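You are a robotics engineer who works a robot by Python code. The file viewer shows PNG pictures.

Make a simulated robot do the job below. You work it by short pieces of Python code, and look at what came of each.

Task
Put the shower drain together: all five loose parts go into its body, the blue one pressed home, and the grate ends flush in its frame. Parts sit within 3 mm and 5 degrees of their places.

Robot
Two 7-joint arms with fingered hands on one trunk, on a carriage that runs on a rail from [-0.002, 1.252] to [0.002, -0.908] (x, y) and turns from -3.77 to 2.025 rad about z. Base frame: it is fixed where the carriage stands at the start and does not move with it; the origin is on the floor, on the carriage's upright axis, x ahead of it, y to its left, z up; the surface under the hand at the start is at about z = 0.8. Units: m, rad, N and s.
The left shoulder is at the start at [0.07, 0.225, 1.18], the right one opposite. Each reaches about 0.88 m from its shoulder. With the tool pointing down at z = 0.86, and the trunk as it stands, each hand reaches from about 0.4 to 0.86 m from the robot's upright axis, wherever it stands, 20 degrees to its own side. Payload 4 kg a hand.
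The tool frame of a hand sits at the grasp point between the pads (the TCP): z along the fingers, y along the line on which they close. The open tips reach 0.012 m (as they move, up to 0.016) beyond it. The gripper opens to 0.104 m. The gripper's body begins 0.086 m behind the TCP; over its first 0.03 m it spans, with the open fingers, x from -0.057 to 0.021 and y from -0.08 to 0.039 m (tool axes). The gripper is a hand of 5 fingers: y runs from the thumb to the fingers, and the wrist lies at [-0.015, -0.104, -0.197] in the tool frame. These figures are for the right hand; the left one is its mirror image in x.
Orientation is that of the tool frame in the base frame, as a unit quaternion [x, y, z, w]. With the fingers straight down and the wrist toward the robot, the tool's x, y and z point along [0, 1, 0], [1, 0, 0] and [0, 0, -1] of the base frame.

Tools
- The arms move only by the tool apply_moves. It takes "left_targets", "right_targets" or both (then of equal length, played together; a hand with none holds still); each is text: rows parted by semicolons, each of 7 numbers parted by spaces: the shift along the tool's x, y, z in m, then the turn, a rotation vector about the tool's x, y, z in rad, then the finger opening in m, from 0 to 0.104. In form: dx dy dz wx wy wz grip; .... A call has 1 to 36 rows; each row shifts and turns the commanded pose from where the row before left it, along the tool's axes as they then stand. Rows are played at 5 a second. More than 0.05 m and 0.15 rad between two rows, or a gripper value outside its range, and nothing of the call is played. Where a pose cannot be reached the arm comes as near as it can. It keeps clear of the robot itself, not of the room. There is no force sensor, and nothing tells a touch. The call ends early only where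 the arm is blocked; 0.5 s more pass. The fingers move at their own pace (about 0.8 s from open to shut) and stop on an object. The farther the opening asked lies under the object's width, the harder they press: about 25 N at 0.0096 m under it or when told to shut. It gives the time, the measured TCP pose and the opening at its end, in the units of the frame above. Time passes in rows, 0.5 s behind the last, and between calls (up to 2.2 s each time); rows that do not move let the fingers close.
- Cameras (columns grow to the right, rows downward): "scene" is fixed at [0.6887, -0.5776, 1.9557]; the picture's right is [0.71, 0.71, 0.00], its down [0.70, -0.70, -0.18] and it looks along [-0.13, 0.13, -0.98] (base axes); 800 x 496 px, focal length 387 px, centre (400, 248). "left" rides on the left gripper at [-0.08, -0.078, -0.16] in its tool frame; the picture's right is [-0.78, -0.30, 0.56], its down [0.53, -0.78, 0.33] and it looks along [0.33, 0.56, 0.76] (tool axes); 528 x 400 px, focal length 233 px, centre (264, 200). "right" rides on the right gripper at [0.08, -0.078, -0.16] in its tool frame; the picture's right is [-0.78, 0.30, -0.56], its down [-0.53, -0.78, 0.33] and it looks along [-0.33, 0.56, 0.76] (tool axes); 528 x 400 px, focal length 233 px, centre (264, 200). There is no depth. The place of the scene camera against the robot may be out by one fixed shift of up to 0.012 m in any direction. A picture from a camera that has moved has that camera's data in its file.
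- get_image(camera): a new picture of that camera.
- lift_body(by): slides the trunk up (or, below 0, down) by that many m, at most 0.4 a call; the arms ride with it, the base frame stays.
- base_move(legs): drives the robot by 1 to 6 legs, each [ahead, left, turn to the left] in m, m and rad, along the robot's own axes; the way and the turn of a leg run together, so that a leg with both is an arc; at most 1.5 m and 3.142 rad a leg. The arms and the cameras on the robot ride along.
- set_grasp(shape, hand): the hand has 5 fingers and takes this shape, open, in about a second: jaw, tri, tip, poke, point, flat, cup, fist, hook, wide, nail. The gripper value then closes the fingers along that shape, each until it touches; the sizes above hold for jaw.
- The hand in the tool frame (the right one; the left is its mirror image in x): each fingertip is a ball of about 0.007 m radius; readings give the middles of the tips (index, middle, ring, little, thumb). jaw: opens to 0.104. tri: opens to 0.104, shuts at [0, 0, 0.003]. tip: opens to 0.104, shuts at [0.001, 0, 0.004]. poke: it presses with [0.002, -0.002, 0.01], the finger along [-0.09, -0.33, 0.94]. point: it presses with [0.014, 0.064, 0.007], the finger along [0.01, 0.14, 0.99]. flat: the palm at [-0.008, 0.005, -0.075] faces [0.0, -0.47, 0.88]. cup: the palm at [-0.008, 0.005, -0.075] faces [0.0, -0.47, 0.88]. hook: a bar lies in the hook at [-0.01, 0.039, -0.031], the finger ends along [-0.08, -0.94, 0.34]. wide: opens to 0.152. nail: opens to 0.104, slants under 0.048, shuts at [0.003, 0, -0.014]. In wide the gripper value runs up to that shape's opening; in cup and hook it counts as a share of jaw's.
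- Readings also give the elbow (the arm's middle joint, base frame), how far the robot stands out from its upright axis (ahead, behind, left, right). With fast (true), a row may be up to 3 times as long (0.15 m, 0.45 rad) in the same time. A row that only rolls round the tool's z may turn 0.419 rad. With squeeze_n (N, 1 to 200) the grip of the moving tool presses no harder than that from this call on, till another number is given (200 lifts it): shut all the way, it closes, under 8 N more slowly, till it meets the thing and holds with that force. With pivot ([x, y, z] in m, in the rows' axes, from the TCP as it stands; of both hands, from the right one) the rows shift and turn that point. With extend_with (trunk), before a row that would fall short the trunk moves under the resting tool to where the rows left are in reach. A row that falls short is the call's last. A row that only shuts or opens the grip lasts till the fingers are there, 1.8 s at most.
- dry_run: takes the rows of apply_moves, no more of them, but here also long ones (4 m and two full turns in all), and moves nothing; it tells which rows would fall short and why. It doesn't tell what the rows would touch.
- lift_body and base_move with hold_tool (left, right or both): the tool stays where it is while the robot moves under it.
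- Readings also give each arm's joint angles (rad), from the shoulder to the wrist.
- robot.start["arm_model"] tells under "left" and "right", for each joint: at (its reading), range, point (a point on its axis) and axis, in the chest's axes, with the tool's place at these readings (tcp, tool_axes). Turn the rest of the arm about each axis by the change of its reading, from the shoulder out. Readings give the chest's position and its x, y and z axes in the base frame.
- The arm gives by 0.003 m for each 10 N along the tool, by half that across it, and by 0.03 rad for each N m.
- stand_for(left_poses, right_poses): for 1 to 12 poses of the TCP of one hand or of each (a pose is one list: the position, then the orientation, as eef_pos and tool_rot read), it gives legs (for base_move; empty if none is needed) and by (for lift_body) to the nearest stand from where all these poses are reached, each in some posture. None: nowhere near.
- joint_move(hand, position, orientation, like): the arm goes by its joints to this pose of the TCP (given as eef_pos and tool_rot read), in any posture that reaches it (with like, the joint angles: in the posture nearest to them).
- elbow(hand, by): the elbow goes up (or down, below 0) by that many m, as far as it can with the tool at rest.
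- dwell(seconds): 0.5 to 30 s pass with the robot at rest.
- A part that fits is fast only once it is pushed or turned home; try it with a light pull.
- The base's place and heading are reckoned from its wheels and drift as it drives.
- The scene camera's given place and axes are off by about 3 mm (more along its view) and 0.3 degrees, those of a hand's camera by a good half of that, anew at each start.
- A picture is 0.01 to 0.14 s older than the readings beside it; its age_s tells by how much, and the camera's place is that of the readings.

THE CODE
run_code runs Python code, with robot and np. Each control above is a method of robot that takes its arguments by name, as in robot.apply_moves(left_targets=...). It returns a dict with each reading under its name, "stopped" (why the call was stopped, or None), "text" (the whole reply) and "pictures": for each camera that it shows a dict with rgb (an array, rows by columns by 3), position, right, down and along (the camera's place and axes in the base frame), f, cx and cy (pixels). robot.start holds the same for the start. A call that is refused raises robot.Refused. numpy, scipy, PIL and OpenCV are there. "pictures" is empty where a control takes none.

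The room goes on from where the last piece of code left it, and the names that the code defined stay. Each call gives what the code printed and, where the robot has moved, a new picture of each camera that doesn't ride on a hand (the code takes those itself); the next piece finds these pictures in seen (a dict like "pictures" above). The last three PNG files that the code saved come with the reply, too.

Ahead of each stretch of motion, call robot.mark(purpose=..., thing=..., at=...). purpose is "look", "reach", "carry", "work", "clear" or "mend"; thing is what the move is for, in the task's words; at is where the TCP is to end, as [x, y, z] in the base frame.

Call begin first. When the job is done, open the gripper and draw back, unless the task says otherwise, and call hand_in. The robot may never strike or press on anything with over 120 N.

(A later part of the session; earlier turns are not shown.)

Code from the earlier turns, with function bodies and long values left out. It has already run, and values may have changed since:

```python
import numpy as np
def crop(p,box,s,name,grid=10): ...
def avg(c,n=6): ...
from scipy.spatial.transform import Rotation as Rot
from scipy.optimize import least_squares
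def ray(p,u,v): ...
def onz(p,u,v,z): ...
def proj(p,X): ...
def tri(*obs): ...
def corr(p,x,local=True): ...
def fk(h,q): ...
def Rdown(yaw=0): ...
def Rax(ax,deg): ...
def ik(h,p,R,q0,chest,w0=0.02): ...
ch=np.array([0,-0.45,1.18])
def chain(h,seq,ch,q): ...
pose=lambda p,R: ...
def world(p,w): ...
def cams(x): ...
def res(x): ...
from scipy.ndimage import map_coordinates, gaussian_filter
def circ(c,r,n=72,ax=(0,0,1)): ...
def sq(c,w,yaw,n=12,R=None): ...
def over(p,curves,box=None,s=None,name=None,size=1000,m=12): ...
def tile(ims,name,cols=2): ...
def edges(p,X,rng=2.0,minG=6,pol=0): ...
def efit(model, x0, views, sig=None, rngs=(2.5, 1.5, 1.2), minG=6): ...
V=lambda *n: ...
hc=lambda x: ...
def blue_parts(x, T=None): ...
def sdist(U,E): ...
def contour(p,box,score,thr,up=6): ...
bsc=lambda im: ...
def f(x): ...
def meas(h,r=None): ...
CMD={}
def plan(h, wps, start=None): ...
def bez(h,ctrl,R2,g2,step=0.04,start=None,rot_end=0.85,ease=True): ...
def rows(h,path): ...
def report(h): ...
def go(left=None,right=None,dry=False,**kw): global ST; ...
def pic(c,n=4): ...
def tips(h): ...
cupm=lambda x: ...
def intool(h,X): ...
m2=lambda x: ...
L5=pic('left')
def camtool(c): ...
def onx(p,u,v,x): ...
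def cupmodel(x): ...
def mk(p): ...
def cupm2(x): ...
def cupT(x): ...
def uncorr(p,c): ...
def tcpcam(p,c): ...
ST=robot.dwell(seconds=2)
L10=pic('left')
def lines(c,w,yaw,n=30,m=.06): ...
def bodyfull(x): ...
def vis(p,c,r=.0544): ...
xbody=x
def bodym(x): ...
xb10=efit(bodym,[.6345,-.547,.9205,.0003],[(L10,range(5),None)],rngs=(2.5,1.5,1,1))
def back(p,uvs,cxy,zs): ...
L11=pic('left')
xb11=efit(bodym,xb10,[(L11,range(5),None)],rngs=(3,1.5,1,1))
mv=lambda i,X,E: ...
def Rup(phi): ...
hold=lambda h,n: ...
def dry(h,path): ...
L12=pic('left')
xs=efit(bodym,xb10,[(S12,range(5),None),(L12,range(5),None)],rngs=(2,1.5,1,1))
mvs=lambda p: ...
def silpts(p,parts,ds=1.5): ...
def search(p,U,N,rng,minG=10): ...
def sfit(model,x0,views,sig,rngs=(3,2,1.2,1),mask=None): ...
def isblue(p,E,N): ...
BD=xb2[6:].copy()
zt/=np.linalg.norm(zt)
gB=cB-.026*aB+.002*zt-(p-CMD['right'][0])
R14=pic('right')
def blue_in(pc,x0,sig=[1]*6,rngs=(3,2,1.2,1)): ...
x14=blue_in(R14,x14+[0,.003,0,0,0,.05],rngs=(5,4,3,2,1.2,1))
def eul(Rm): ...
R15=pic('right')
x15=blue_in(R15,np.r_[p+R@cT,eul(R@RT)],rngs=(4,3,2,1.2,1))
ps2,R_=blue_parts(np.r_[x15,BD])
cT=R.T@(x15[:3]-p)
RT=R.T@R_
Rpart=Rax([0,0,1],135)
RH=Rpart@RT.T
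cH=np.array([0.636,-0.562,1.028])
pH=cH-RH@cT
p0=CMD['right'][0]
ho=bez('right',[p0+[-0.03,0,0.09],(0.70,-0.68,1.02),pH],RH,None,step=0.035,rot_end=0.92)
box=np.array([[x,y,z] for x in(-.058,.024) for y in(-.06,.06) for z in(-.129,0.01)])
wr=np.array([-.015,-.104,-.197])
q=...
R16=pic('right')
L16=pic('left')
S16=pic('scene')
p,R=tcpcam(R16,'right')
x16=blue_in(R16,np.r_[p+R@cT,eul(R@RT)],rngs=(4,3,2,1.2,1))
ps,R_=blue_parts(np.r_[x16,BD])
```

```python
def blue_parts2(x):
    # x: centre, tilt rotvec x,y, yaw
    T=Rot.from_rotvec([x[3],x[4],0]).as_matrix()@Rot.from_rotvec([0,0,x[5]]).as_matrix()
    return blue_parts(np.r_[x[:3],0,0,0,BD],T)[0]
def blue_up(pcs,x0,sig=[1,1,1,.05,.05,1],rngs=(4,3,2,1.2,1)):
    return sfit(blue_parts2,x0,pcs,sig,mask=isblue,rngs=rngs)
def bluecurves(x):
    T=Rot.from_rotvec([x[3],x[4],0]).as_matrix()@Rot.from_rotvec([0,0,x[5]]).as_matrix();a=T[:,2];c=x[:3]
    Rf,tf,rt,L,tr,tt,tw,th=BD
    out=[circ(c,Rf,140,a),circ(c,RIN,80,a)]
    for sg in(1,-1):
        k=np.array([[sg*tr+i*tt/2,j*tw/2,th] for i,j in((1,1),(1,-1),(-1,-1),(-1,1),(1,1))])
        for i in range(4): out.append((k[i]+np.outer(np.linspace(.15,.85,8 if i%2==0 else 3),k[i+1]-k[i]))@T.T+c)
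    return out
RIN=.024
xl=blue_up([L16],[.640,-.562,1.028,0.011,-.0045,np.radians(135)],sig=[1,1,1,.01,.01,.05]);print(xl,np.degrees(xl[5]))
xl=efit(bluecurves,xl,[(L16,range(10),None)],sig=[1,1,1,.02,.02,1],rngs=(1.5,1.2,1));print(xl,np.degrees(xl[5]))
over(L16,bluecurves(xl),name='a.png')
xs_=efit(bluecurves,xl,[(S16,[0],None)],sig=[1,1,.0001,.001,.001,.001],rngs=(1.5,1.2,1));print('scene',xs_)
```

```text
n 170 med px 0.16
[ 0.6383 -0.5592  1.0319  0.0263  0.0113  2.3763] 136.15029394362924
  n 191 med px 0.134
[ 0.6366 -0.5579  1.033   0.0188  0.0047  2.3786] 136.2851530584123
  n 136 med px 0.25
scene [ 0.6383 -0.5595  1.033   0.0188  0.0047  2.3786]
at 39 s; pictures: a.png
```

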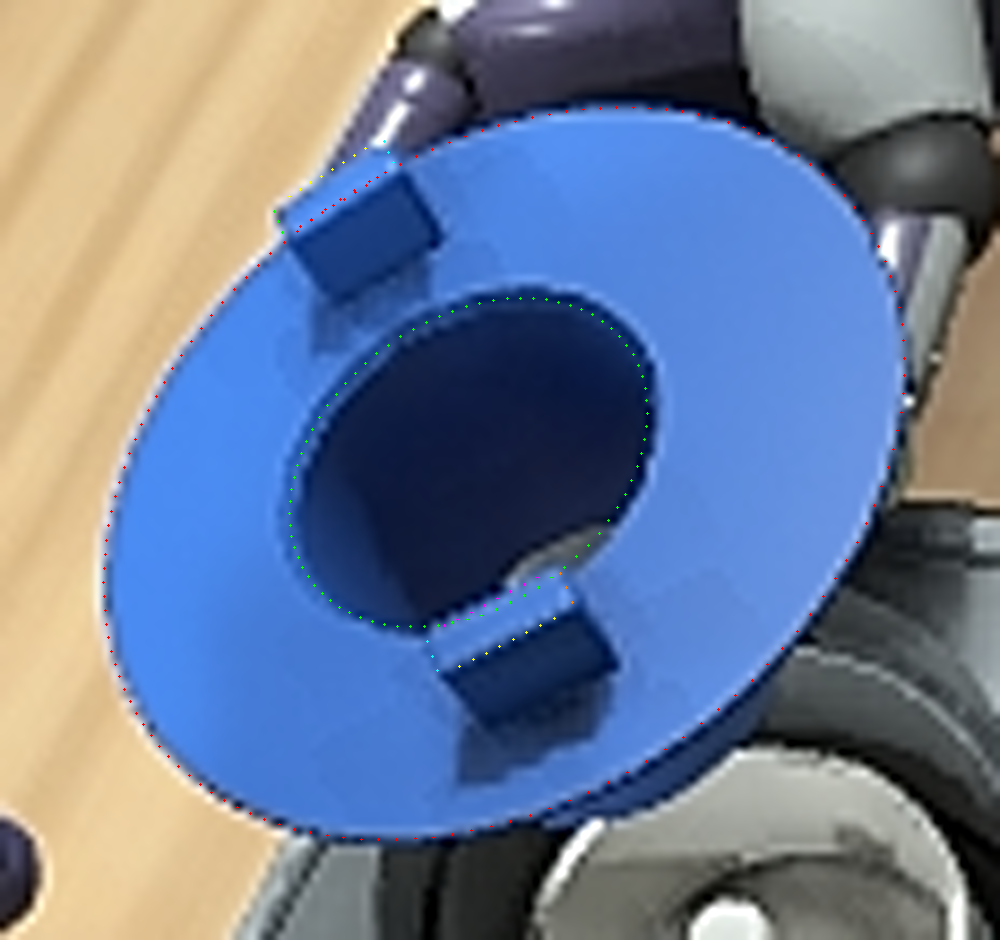

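```python
def topcurves(x):
    T=Rot.from_rotvec([x[3],x[4],0]).as_matrix();a=T[:,2];return [circ(x[:3],x[6],160,a),circ(x[:3],x[7],80,a)]
xj=efit(topcurves,[.6388,-.561,1.029,0.011,-.004,0,.054,.0255],[(L16,[0],None),(R16,[0],None),(S16,[0],None)],sig=[1,1,1,.02,.02,1,1,1],rngs=(2.5,2,1.5,1));print(xj)
tile([over(p,topcurves(xj),size=700) for p in(L16,R16,S16)]+[crop(R16,(215,165,260,215),14,'b.png')],'a.png')
crop(R16,(150,215,240,300),11,'b.png')
```

```text
n 337 med px 0.134
[ 0.6386 -0.5592  1.0301  0.0142  0.0017  0.      0.0538  0.0255]
at 39 s; pictures: a.png, b.png
```

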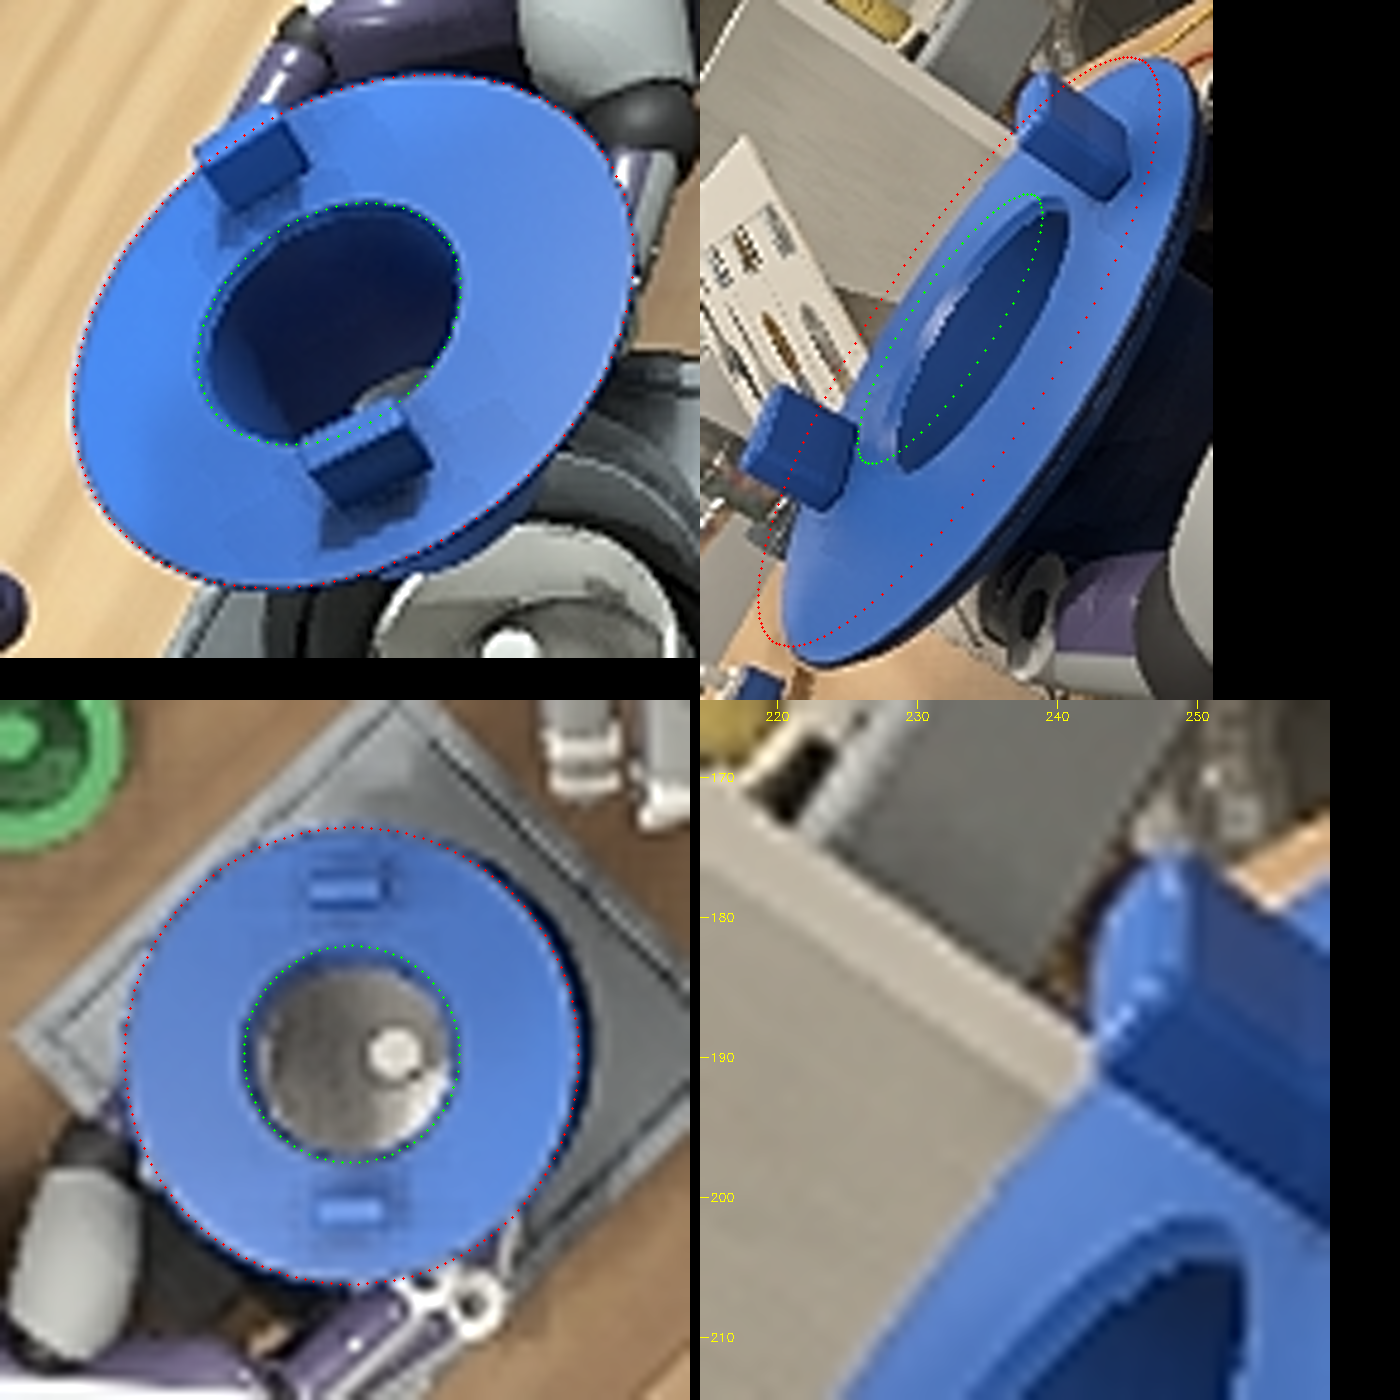

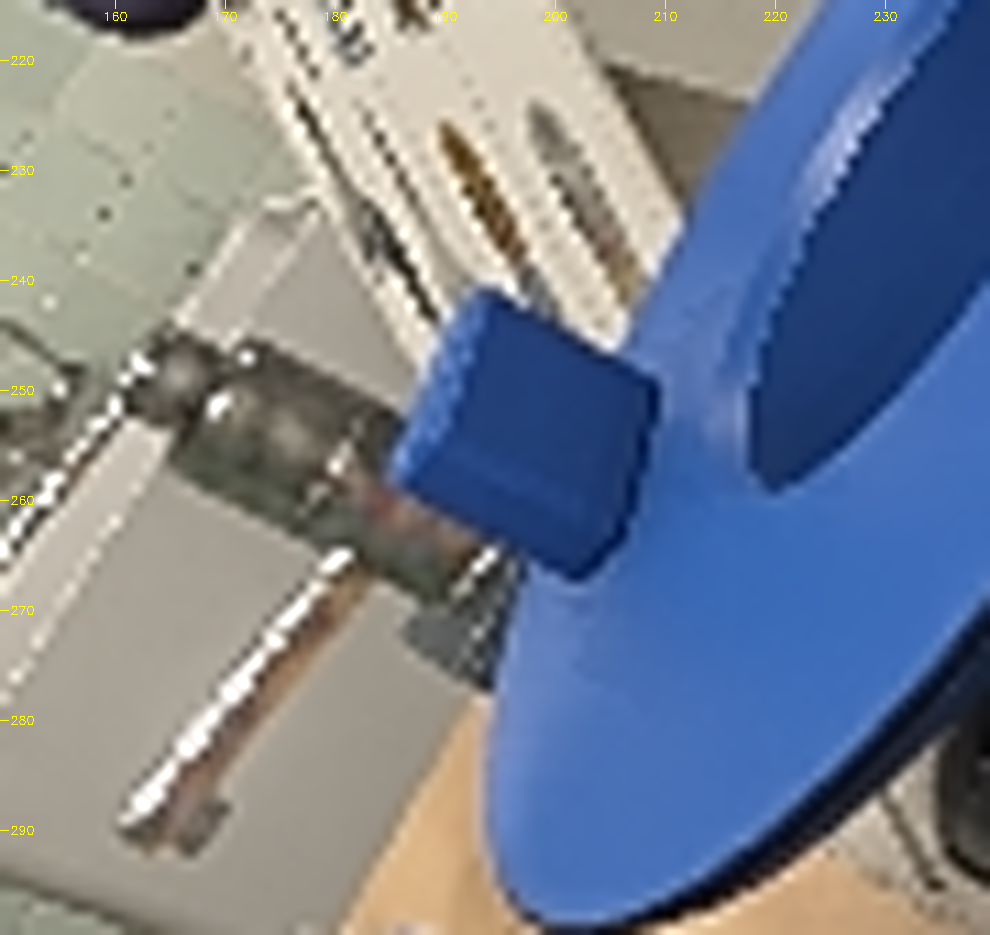

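```python
robot.mark(purpose="reach",thing="blue dip tube (its two lugs)",at=[0.6386,-0.5592,1.042])
RL=Rdown(-44)
go(left=bez('left',[(0.625,-0.52,1.095),(0.640,-0.5592,1.066)],RL,0.098,step=0.035))
L17=pic('left');R17=pic('right');S17=pic('scene')
xj2=efit(topcurves,xj,[(L17,[0],None),(L16,[0],None)],sig=[1,1,1,.02,.02,1,1,1],rngs=(3,2,1.5,1));print(xj2)
p,R=tcpcam(L17,'left');print('tcp',p,p-CMD['left'][0])
TL=np.array(ST['left_fingertips'])[[0,1,4]]@R.T+p
tile([over(L17,topcurves(xj2)+[TL],size=750,m=30),crop(R17,(130,110,320,300),4,'b.png')],'a.png')
```

```text
t 40.9 rows 5 stopped None chest [-0.0011, -0.4483, 1.1807]
["left joints allow a turn about the tool's z of: [0.0, -1.571]"]
left pos [ 0.6393 -0.5609  1.0677] err mm [-0.7 -1.7  1.7] rot err deg [0.32 0.13 0.05] grip 0.0976 q [1.682, 0.129, -1.482, 1.199, -1.721, 1.1, -2.78] elbow [0.4129, -0.2019, 1.2206] 
  tips [[-0.0087, 0.055, 0.0037], [0.0084, 0.0564, 0.0036], [0.0251, -0.007, -0.0553], [0.0375, -0.0079, -0.062], [0.0001, -0.0568, 0.0018]]
  n 191 med px 0.103
[ 0.6378 -0.5586  1.0313  0.0146  0.0014  0.      0.0535  0.0255]
tcp [ 0.6388 -0.5612  1.0687] [-0.0012 -0.002   0.0027]
at 41 s; pictures: scene, b.png, a.png
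```

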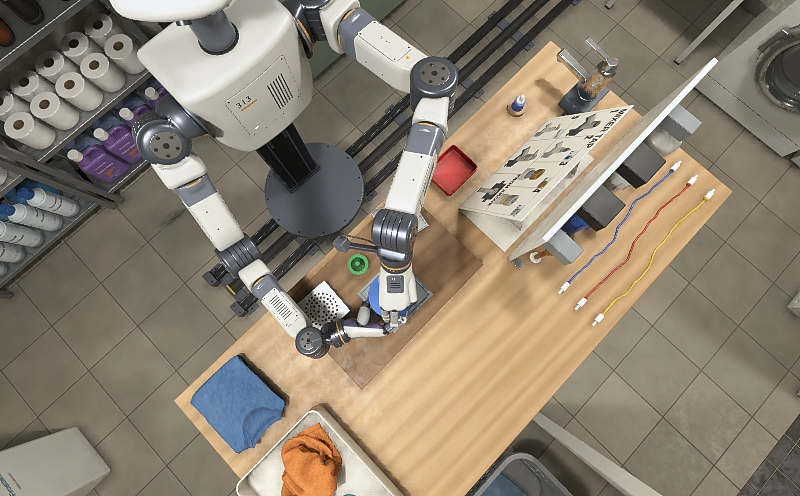

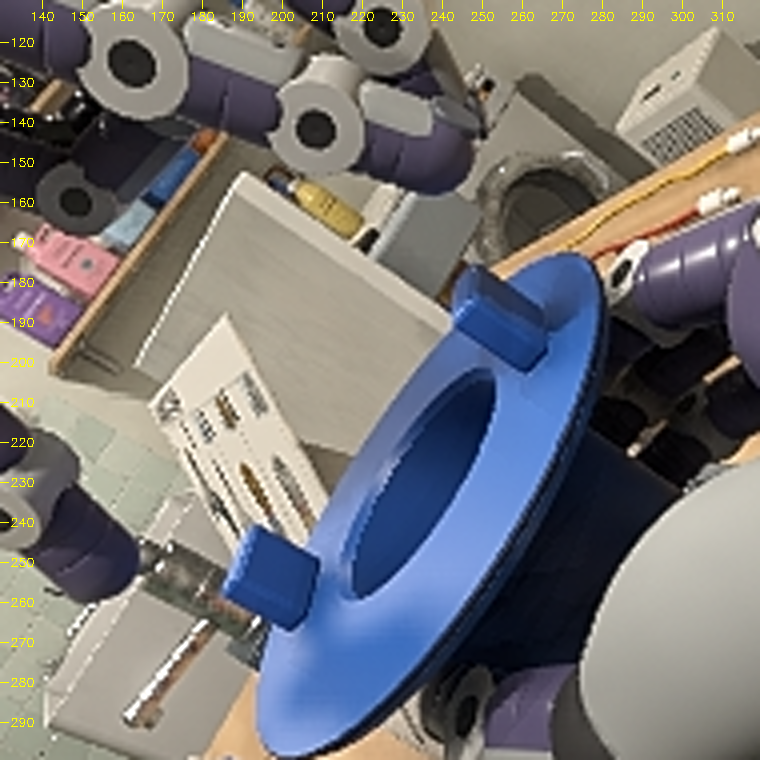

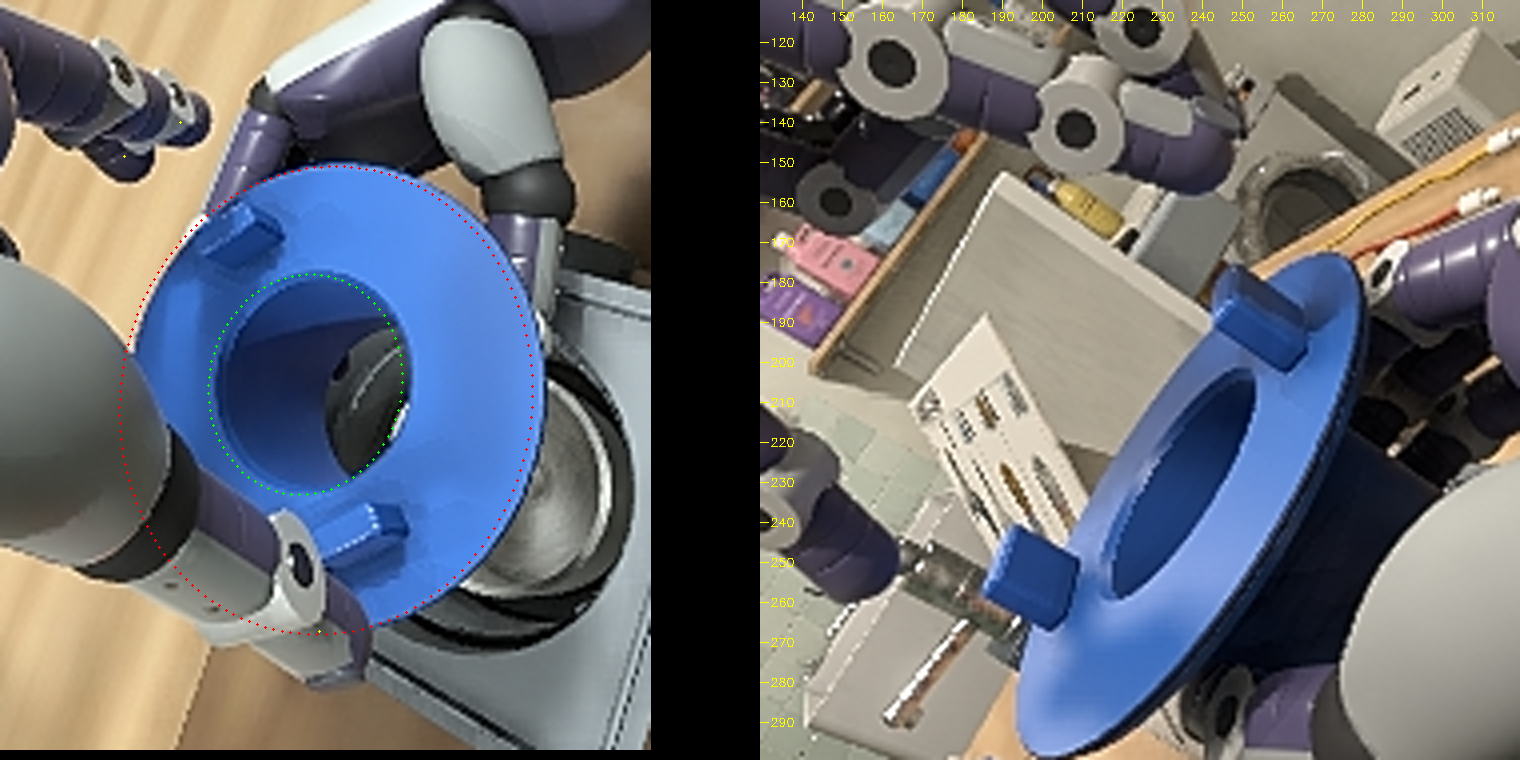

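```python
BD[0]=.0536;RIN=.0255;BD[2:]*=1.005
x17=efit(bluecurves,[.6378,-.5606,1.030,.0146,.0014,np.radians(136)],[(L17,range(10),None)],sig=[1,1,1,.02,.02,1],rngs=(4,3,2,1.2,1));print(x17,np.degrees(x17[5]))
p,R=tcpcam(L17,'left');print('part in left tool',R.T@(x17[:3]-p),'base',x17[:3]-p)
xr=blue_up([R17],[.6385,-.564,1.028,.011,-.004,np.radians(135.3)],rngs=(3,2,1.2,1));print('right cam',xr,np.degrees(xr[5]))
TL=np.array(ST['left_fingertips'])[[0,1,4]]@R.T+p
TLr=TL-x17[:3]+xr[:3]
rings=lambda T,pc:[circ(t,.007,24,t-pc['position']) for t in T]
tile([over(L17,bluecurves(x17)+rings(TL,L17),size=750,m=12),over(R17,bluecurves(xr)+rings(TLr,R17),size=750,m=12)],'a.png')
```

```text
n 211 med px 0.148
[ 0.6362 -0.56    1.031   0.0277  0.0048  2.3911] 137.0006454756188
part in left tool [-0.001  -0.0026  0.0376] base [-0.0026  0.0012 -0.0376]
  n 168 med px 0.167
right cam [ 0.6375 -0.5623  1.0258  0.0106 -0.0029  2.3642] 135.45972436780303
at 41 s; pictures: a.png
```

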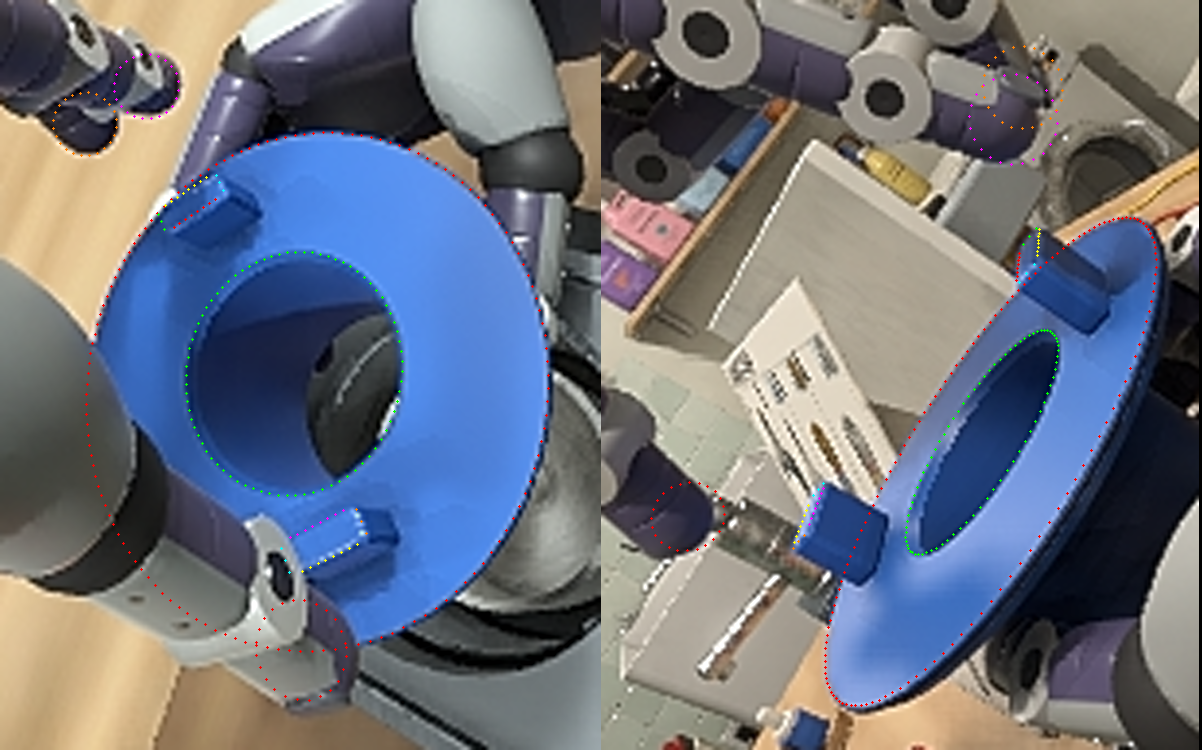

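```python
pg=CMD['left'][0]+[-0.0018,0.0015,-0.024]
go(left=plan('left',[(pg+[0,0,.008],None,0.092,1),(pg,None,None,1),(None,None,0.0,1)]),squeeze_n=9)
L18=pic('left');R18=pic('right');p,R=tcpcam(L18,'left')
x18=efit(bluecurves,np.r_[p-[0,0,.0135],x17[3:]],[(L18,range(10),None)],sig=[1,1,1,.03,.03,1],rngs=(4,3,2,1.2,1));print(x18,'in tool',R.T@(x18[:3]-p))
tile([over(L18,bluecurves(x18),size=750,m=22),crop(R18,(150,140,300,300),4.7,'b.png')],'a.png')
```

```text
t 43.4 rows 3 stopped None chest [-0.001, -0.4485, 1.1807]
["left joints allow a turn about the tool's z of: [0.0, -1.571]"]
left pos [ 0.638  -0.5593  1.0424] err mm [-0.2 -1.6  0.4] rot err deg [0.21 0.09 0.05] grip 0.0823 q [1.648, 0.143, -1.504, 1.227, -1.754, 1.063, -2.758] elbow [0.4097, -0.2017, 1.2075] 
  tips [[-0.0098, 0.0453, 0.0039], [0.0093, 0.0447, 0.0039], [0.0256, -0.0075, -0.0619], [0.0361, -0.0061, -0.0675], [-0.0002, -0.0481, 0.0041]]
  n 200 med px 0.138
[ 0.6357 -0.559   1.0317  0.0107  0.0072  2.3995] in tool [-0.0019 -0.0022  0.0126]
at 43 s; pictures: scene, b.png, a.png
```

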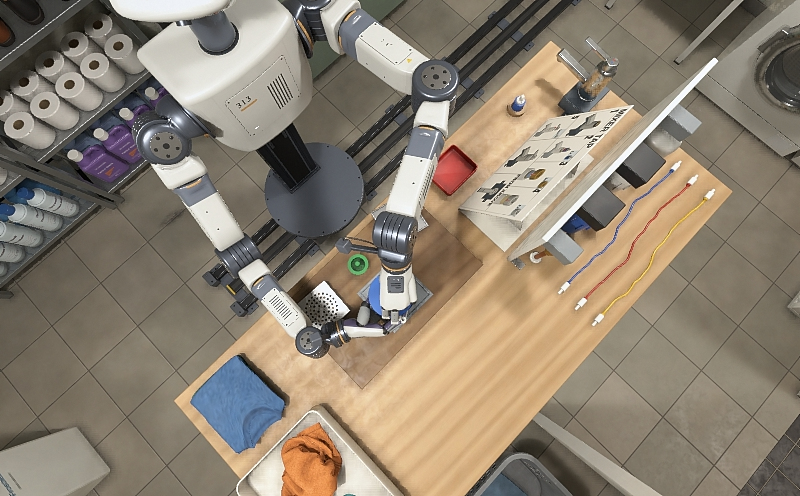

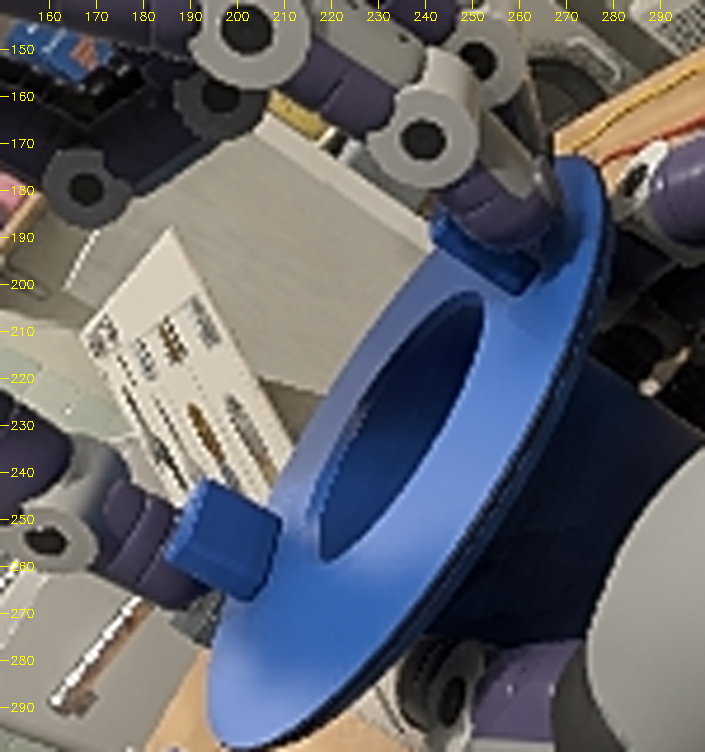

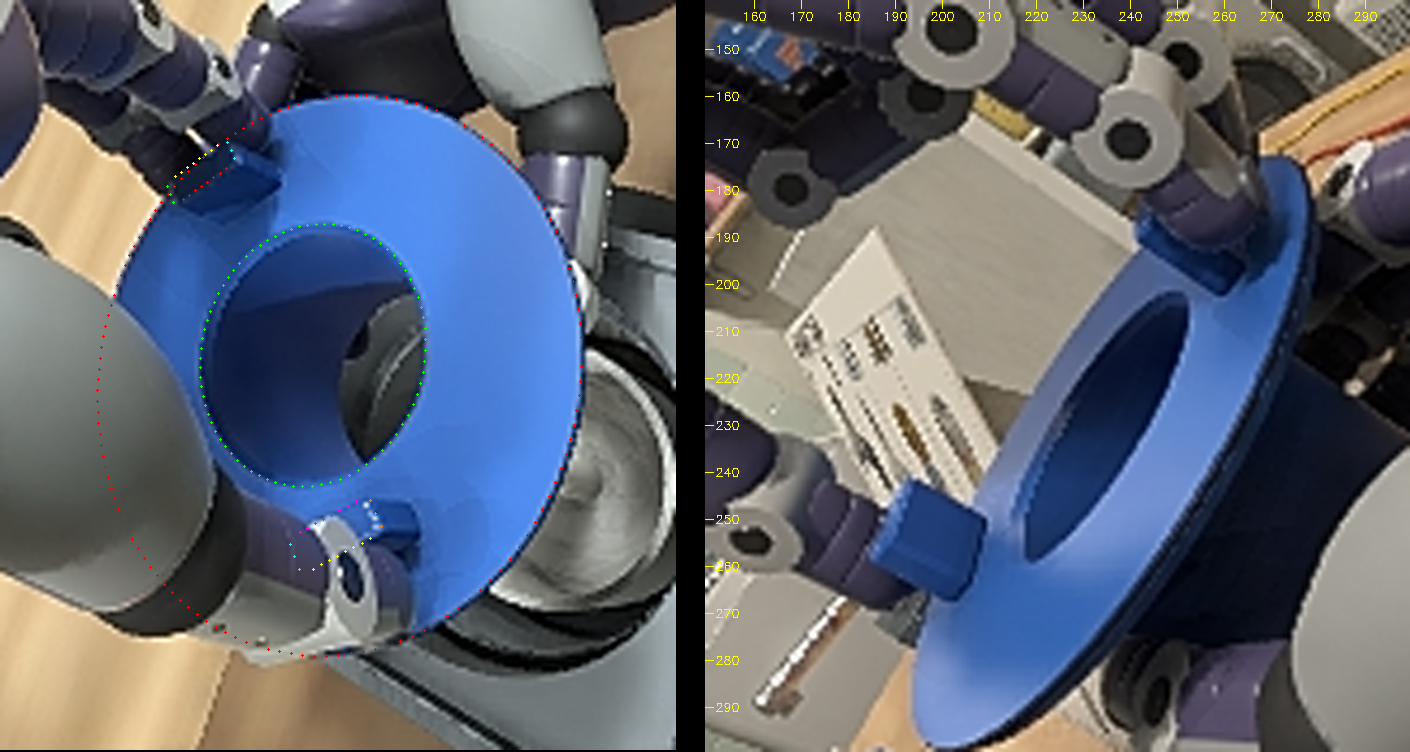

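```python
robot.mark(purpose="clear",thing="blue dip tube",at=[0.58,-0.75,0.98])
go(right=plan('right',[(None,None,0.074,1)]))
L19=pic('left');p,R=tcpcam(L19,'left')
x19=efit(bluecurves,x18,[(L19,range(10),None)],sig=[1,1,1,.05,.05,1],rngs=(4,3,2,1.2,1));print(x19,'in tool',R.T@(x19[:3]-p));report('left')
over(L19,bluecurves(x19),size=750,m=22,name='a.png')
p0,R0_,_=CMD['right']
w1=plan('right',[(p0-.035*R0_[:,2],None,0.078,2),(p0-.07*R0_[:,2],None,None,1)])
w2=bez('right',[p0-.15*R0_[:,2],(0.58,-0.75,0.98)],Rdown(45),0.06,start=w1[-1],rot_end=1.0)
print(len(w2),dry('right',w1+w2))
for pp,RR,g in w2[::2]:print(pp,(RR@wr+pp).round(3),(box@RR.T+pp)[:,2].min().round(3),(RR@[.08,-.078,-.16]+pp).round(3))
```

```text
t 44.6 rows 1 stopped None chest [-0.001, -0.4485, 1.1807]
["right joints allow a turn about the tool's z of: [1.92, -1.047]"]
right pos [ 0.6421 -0.5585  1.0006] err mm [ 2.3 -2.3  0.6] rot err deg [ 0.08  0.16 -0.08] grip 0.0742 q [0.606, 0.283, -0.127, 1.225, 1.806, -1.152, 0.239] elbow [0.2675, -0.7716, 0.9242] 
  tips [[0.0062, 0.0444, 0.0036], [-0.0112, 0.0436, 0.003], [-0.0281, 0.0446, 0.001], [-0.0429, 0.0462, -0.014], [0.0, -0.0462, 0.0041]]
  n 193 med px 0.164
[ 0.635  -0.559   1.0311 -0.001   0.0154  2.3912] in tool [-0.0021 -0.0024  0.0127]
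left pos [ 0.6377 -0.5592  1.0419] err mm [-0.5 -1.5 -0.1] rot err deg [0.11 0.04 0.01] grip 0.0819 q [1.648, 0.143, -1.504, 1.227, -1.754, 1.063, -2.759] elbow [0.4097, -0.2017, 1.2075] 
  tips [[-0.0088, 0.0437, 0.004], [0.0079, 0.0451, 0.0039], [0.024, -0.0047, -0.0649], [0.0368, -0.0067, -0.0704], [-0.0002, -0.0481, 0.0041]]
15 every row is in reach
[ 0.6569 -0.6299  0.999 ] [ 0.605 -0.847  0.988] 0.938 [ 0.616 -0.802  1.082]
[ 0.6586 -0.6529  0.998 ] [ 0.618 -0.871  1.026] 0.934 [ 0.617 -0.807  1.11 ]
[ 0.6546 -0.6755  0.9962] [ 0.622 -0.886  1.063] 0.934 [ 0.608 -0.807  1.132]
[ 0.645  -0.6962  0.9935] [ 0.615 -0.891  1.098] 0.936 [ 0.59  -0.802  1.148]
[ 0.6309 -0.7141  0.9903] [ 0.598 -0.886  1.129] 0.942 [ 0.563 -0.791  1.156]
[ 0.6138 -0.7291  0.9867] [ 0.574 -0.873  1.153] 0.95 [ 0.532 -0.777  1.157]
[ 0.5949 -0.7418  0.9829] [ 0.543 -0.852  1.17 ] 0.961 [ 0.496 -0.76   1.15 ]
[ 0.58 -0.75  0.98] [ 0.517 -0.834  1.177] 0.97 [ 0.468 -0.749  1.14 ]
at 45 s; pictures: scene, a.png
```

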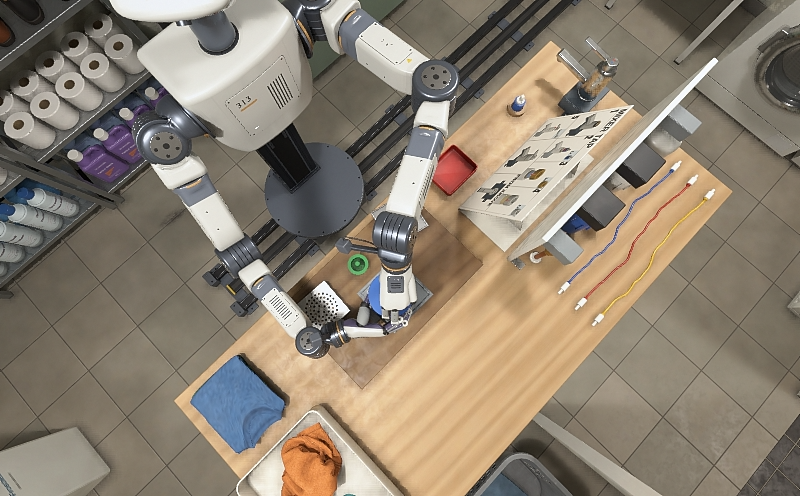

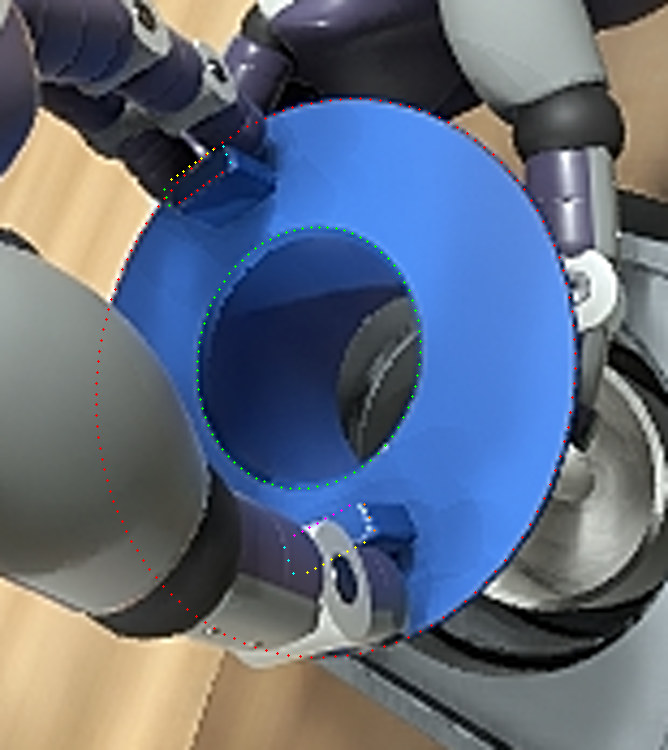

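```python
go(right=w1+w2)
robot.mark(purpose="carry",thing="blue dip tube",at=[0.638,-0.547,0.928])
off=CMD['left'][0]-x19[:3];print(off)
tg=np.array([0.6352,-0.5468,0.933])+off
go(left=bez('left',[(tg[0],tg[1],1.0),tg],None,None,step=0.03))
L20=pic('left');R20=pic('right');S20=pic('scene');p,R=tcpcam(L20,'left')
x20=efit(bluecurves,np.r_[p+R@[-.0021,-.0024,.0127],x19[3:]],[(L20,range(10),None)],sig=[1,1,1,.05,.05,1],rngs=(3,2,1.2,1));print(x20,'in tool',R.T@(x20[:3]-p))
cv_=bluecurves(x20)[:2]+bodym(xb11)
tile([over(q,cv_,size=700) for q in(L20,R20,S20)],'a.png')
```

```text
t 48.6 rows 18 stopped None chest [0.0008, -0.4495, 1.1821]
["right joints allow a turn about the tool's z of: [3.316, -2.443]"]
right pos [ 0.5814 -0.7513  0.9793] err mm [ 1.4 -1.3 -0.7] rot err deg [ 0.06 -0.15 -0.03] grip 0.0604 q [0.798, 0.826, -0.407, 1.649, 1.29, -1.478, -0.361] elbow [0.2461, -0.9221, 1.0286] 
  tips [[0.0058, 0.0372, 0.0038], [-0.0106, 0.0381, 0.0041], [-0.0276, 0.0389, 0.0006], [-0.0429, 0.0388, -0.0114], [-0.0003, -0.0377, 0.0036]]
[0.0032 0.0013 0.0109]
t 50.3 rows 5 stopped None chest [0.0007, -0.4496, 1.1821]
["left joints allow a turn about the tool's z of: [0.175, -1.745]"]
left pos [ 0.6349 -0.5466  0.9419] err mm [-3.5 -1.1 -2. ] rot err deg [0.11 0.04 0.01] grip 0.0812 q [1.501, 0.185, -1.593, 1.281, -1.885, 0.92, -2.705] elbow [0.4122, -0.1871, 1.1557] 
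  tips [[-0.0088, 0.0437, 0.004], [0.0079, 0.0451, 0.0039], [0.0246, -0.0035, -0.065], [0.0368, -0.0067, -0.0704], [-0.0002, -0.0481, 0.0041]]
  n 204 med px 0.131
[ 0.6312 -0.5469  0.931   0.0026  0.0221  2.3997] in tool [-0.0025 -0.0027  0.0122]
at 50 s; pictures: scene, a.png
```

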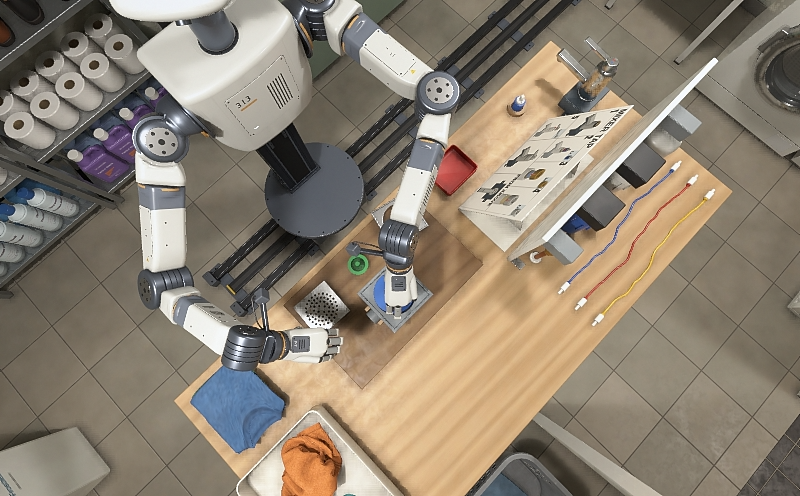

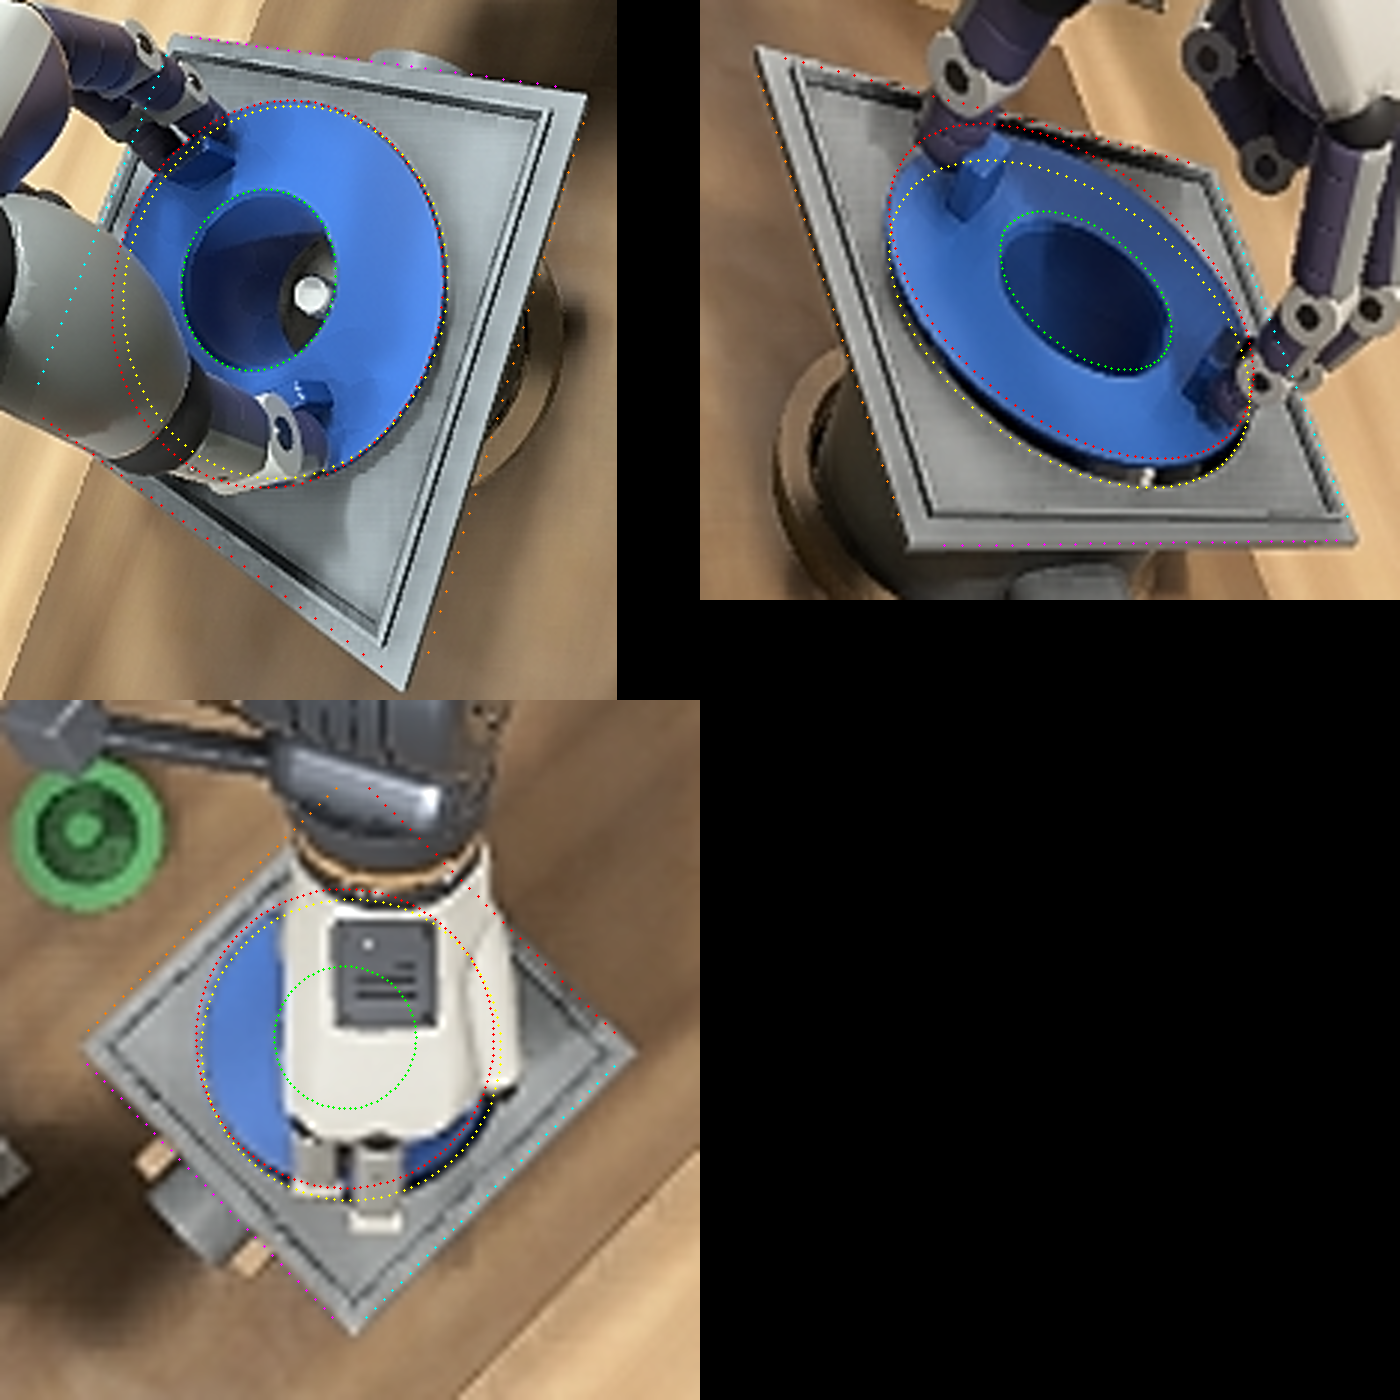

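```python
tile([crop(L11,(345,170,425,290),7,'b.png'),crop(L11,(205,290,300,400),7,'b.png')],'a.png')
crop(R20,(105,105,245,245),7,'b.png')
```

```text
at 50 s; pictures: a.png, b.png
```

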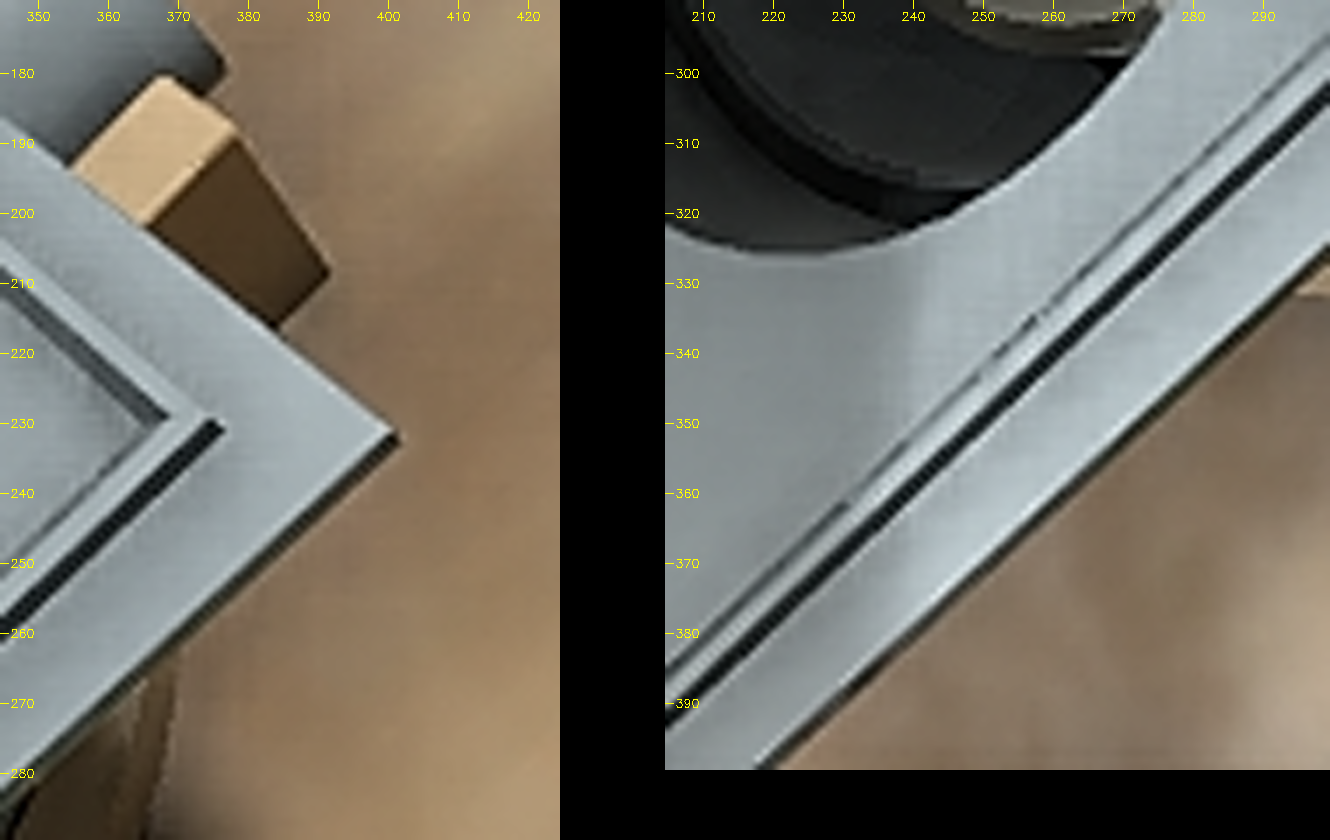

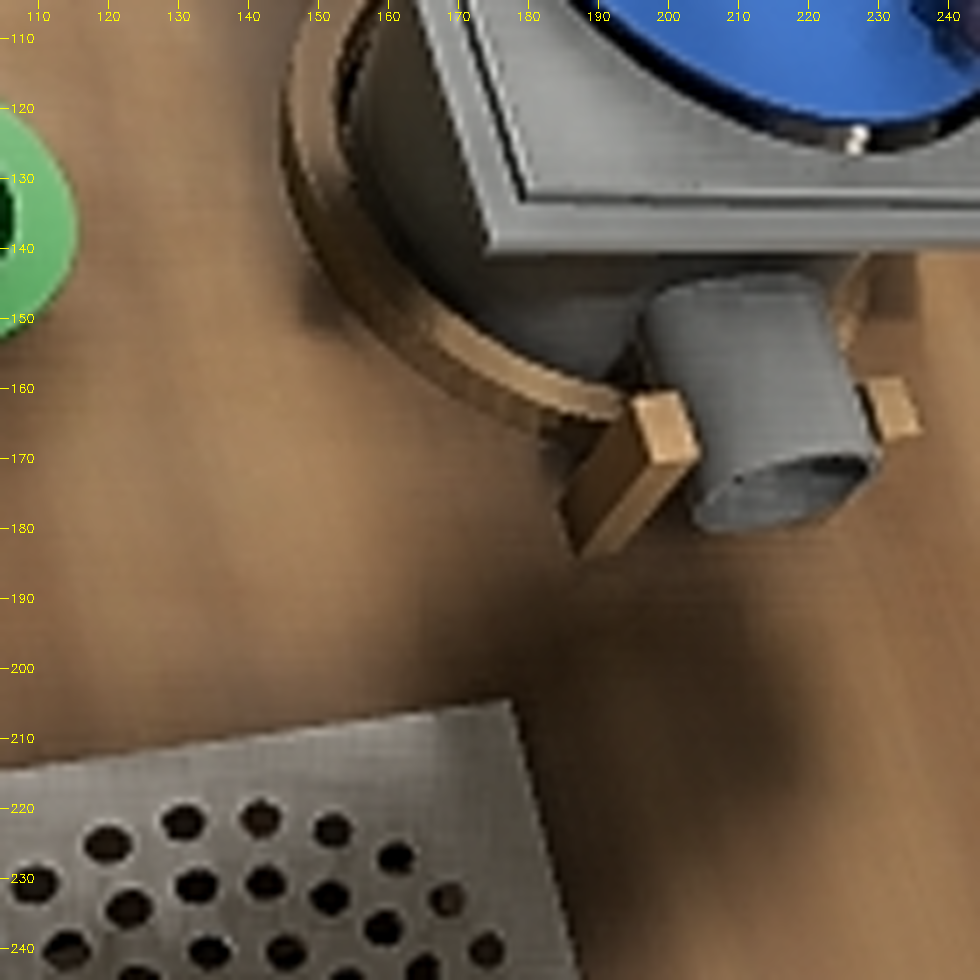

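```python
def feat(p,X,mode,rng):
    im=p['rgb'].astype(float);U=proj(p,X);T=np.gradient(U,axis=0);T/=np.linalg.norm(T,axis=1)[:,None]+1e-9;N=np.c_[T[:,1],-T[:,0]]
    t=np.arange(-rng-2,rng+2.01,.125);Q=U[:,None]+N[:,None]*t[None,:,None]
    V_=np.stack([np.mean([map_coordinates(im[...,k],[Q[...,1]-.5+T[:,1:2]*o,Q[...,0]-.5+T[:,0:1]*o],order=1,mode='nearest') for o in(-1,0,1)],0) for k in range(3)],-1)
    if mode=='valley':
        Y=gaussian_filter(V_.mean(-1),(0,4));g=np.minimum(Y[:,:-32],Y[:,32:])-Y[:,16:-16];g=np.where(g>0,(Y[:,:-32]+Y[:,32:])/2-Y[:,16:-16],0);th=8
    else:
        if mode=='chroma':Y=((V_[...,0]-V_[...,2])/(V_.sum(-1)+60)*400)[...,None]
        elif mode=='green':Y=(V_[...,1]-(V_[...,0]+V_[...,2])/2)[...,None]
        else:Y=V_/1.73
        g=gaussian_filter(np.linalg.norm(Y[:,20:-12]-Y[:,12:-20],axis=-1),(0,2));th=7
    tt=t[16:-16];i=g.argmax(1);H,W=im.shape[:2]
    ok=(g.max(1)>th)&(i>0)&(i<len(tt)-1)&(U[:,0]>2)&(U[:,0]<W-2)&(U[:,1]>2)&(U[:,1]<H-2)
    return U+N*tt[i][:,None],N,ok
def gfit(model,x0,sig,rngs=(3,2,1.5,1),quiet=False):
    # model(x)-> list of (pic,X,mode[,mask])
    x=np.array(x0,float);x0=x.copy();sig=np.array(sig,float)*np.ones(len(x))
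    for rng in rngs:
        D=[]
        for it in model(x):
            E,N,ok=feat(it[0],it[1],it[2],rng)
            if len(it)>3:ok&=it[3]
            D.append((E[ok],N[ok],ok))
        f=lambda x:np.concatenate([((proj(it[0],it[1][ok])-E)*N).sum(1)/.3 for it,(E,N,ok) in zip(model(x),D)]+[(x-x0)/sig*3])
        so=least_squares(f,x,loss='cauchy',x_scale=np.minimum(sig,.001),max_nfev=30);x=so.x
    if not quiet:print('  n',len(so.fun),'med px',round(np.median(np.abs(so.fun))*.3,3))
    return x
BDIM=np.array([.144,.003,.131,.127,.003,.0545])
def bodyitems(p,x,D=None,bore=True,rim=True):
    w,t,wo,wi,h,rb=BDIM if D is None else D;c=np.array(x[:3]);Rz=Rot.from_rotvec([0,0,x[3]]).as_matrix();o=Rz.T@(p['position']-c);out=[]
    for n in([1,0,0],[0,1,0],[-1,0,0],[0,-1,0]):
        n=np.array(n,float);e=np.array([-n[1],n[0],0]);ln=lambda w,z:(n*w/2+np.outer(np.linspace(-.46,.46,36)*w,e)+[0,0,z])@Rz.T+c
        out.append((p,ln(w,-t if o@n>w/2 else 0),'chroma'))
        if rim and abs(o@n-wo/2)>.12*o[2]:out.append((p,ln(wo if o@n>wo/2 else wi,h/2),'valley'))
    if bore:out.append((p,circ(c,rb,140),'edge'))
    return out
def M(x): return sum([bodyitems(p,x[5+4*i:9+4*i],np.r_[.144,x[:5]]) for i,p in enumerate((L5,L10,L11,L12))],[])
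x0=np.r_[BDIM[1:],*[np.r_[q[:3],0.004] for q in(xbody,xb10,xb11,xs)]]
xx=gfit(M,x0,[.001]*5+[1,1,1,1]*4,rngs=(2,1.5,1.2,1));print(xx[:5],xx[5:].reshape(4,4))
BDIM=np.r_[.144,xx[:5]]
tile([over(p,[i[1] for i in bodyitems(p,xx[5+4*k:9+4*k])],size=750) for k,p in((0,L5),(2,L11))],'a.png')
```

```text
n 1246 med px 0.128
[0.0012 0.1304 0.1284 0.0002 0.0544] [[ 0.6335 -0.5475  0.9209  0.0014]
 [ 0.6337 -0.5466  0.9204 -0.0005]
 [ 0.6349 -0.5478  0.9197  0.0019]
 [ 0.6359 -0.5461  0.921  -0.0099]]
at 50 s; pictures: a.png
```

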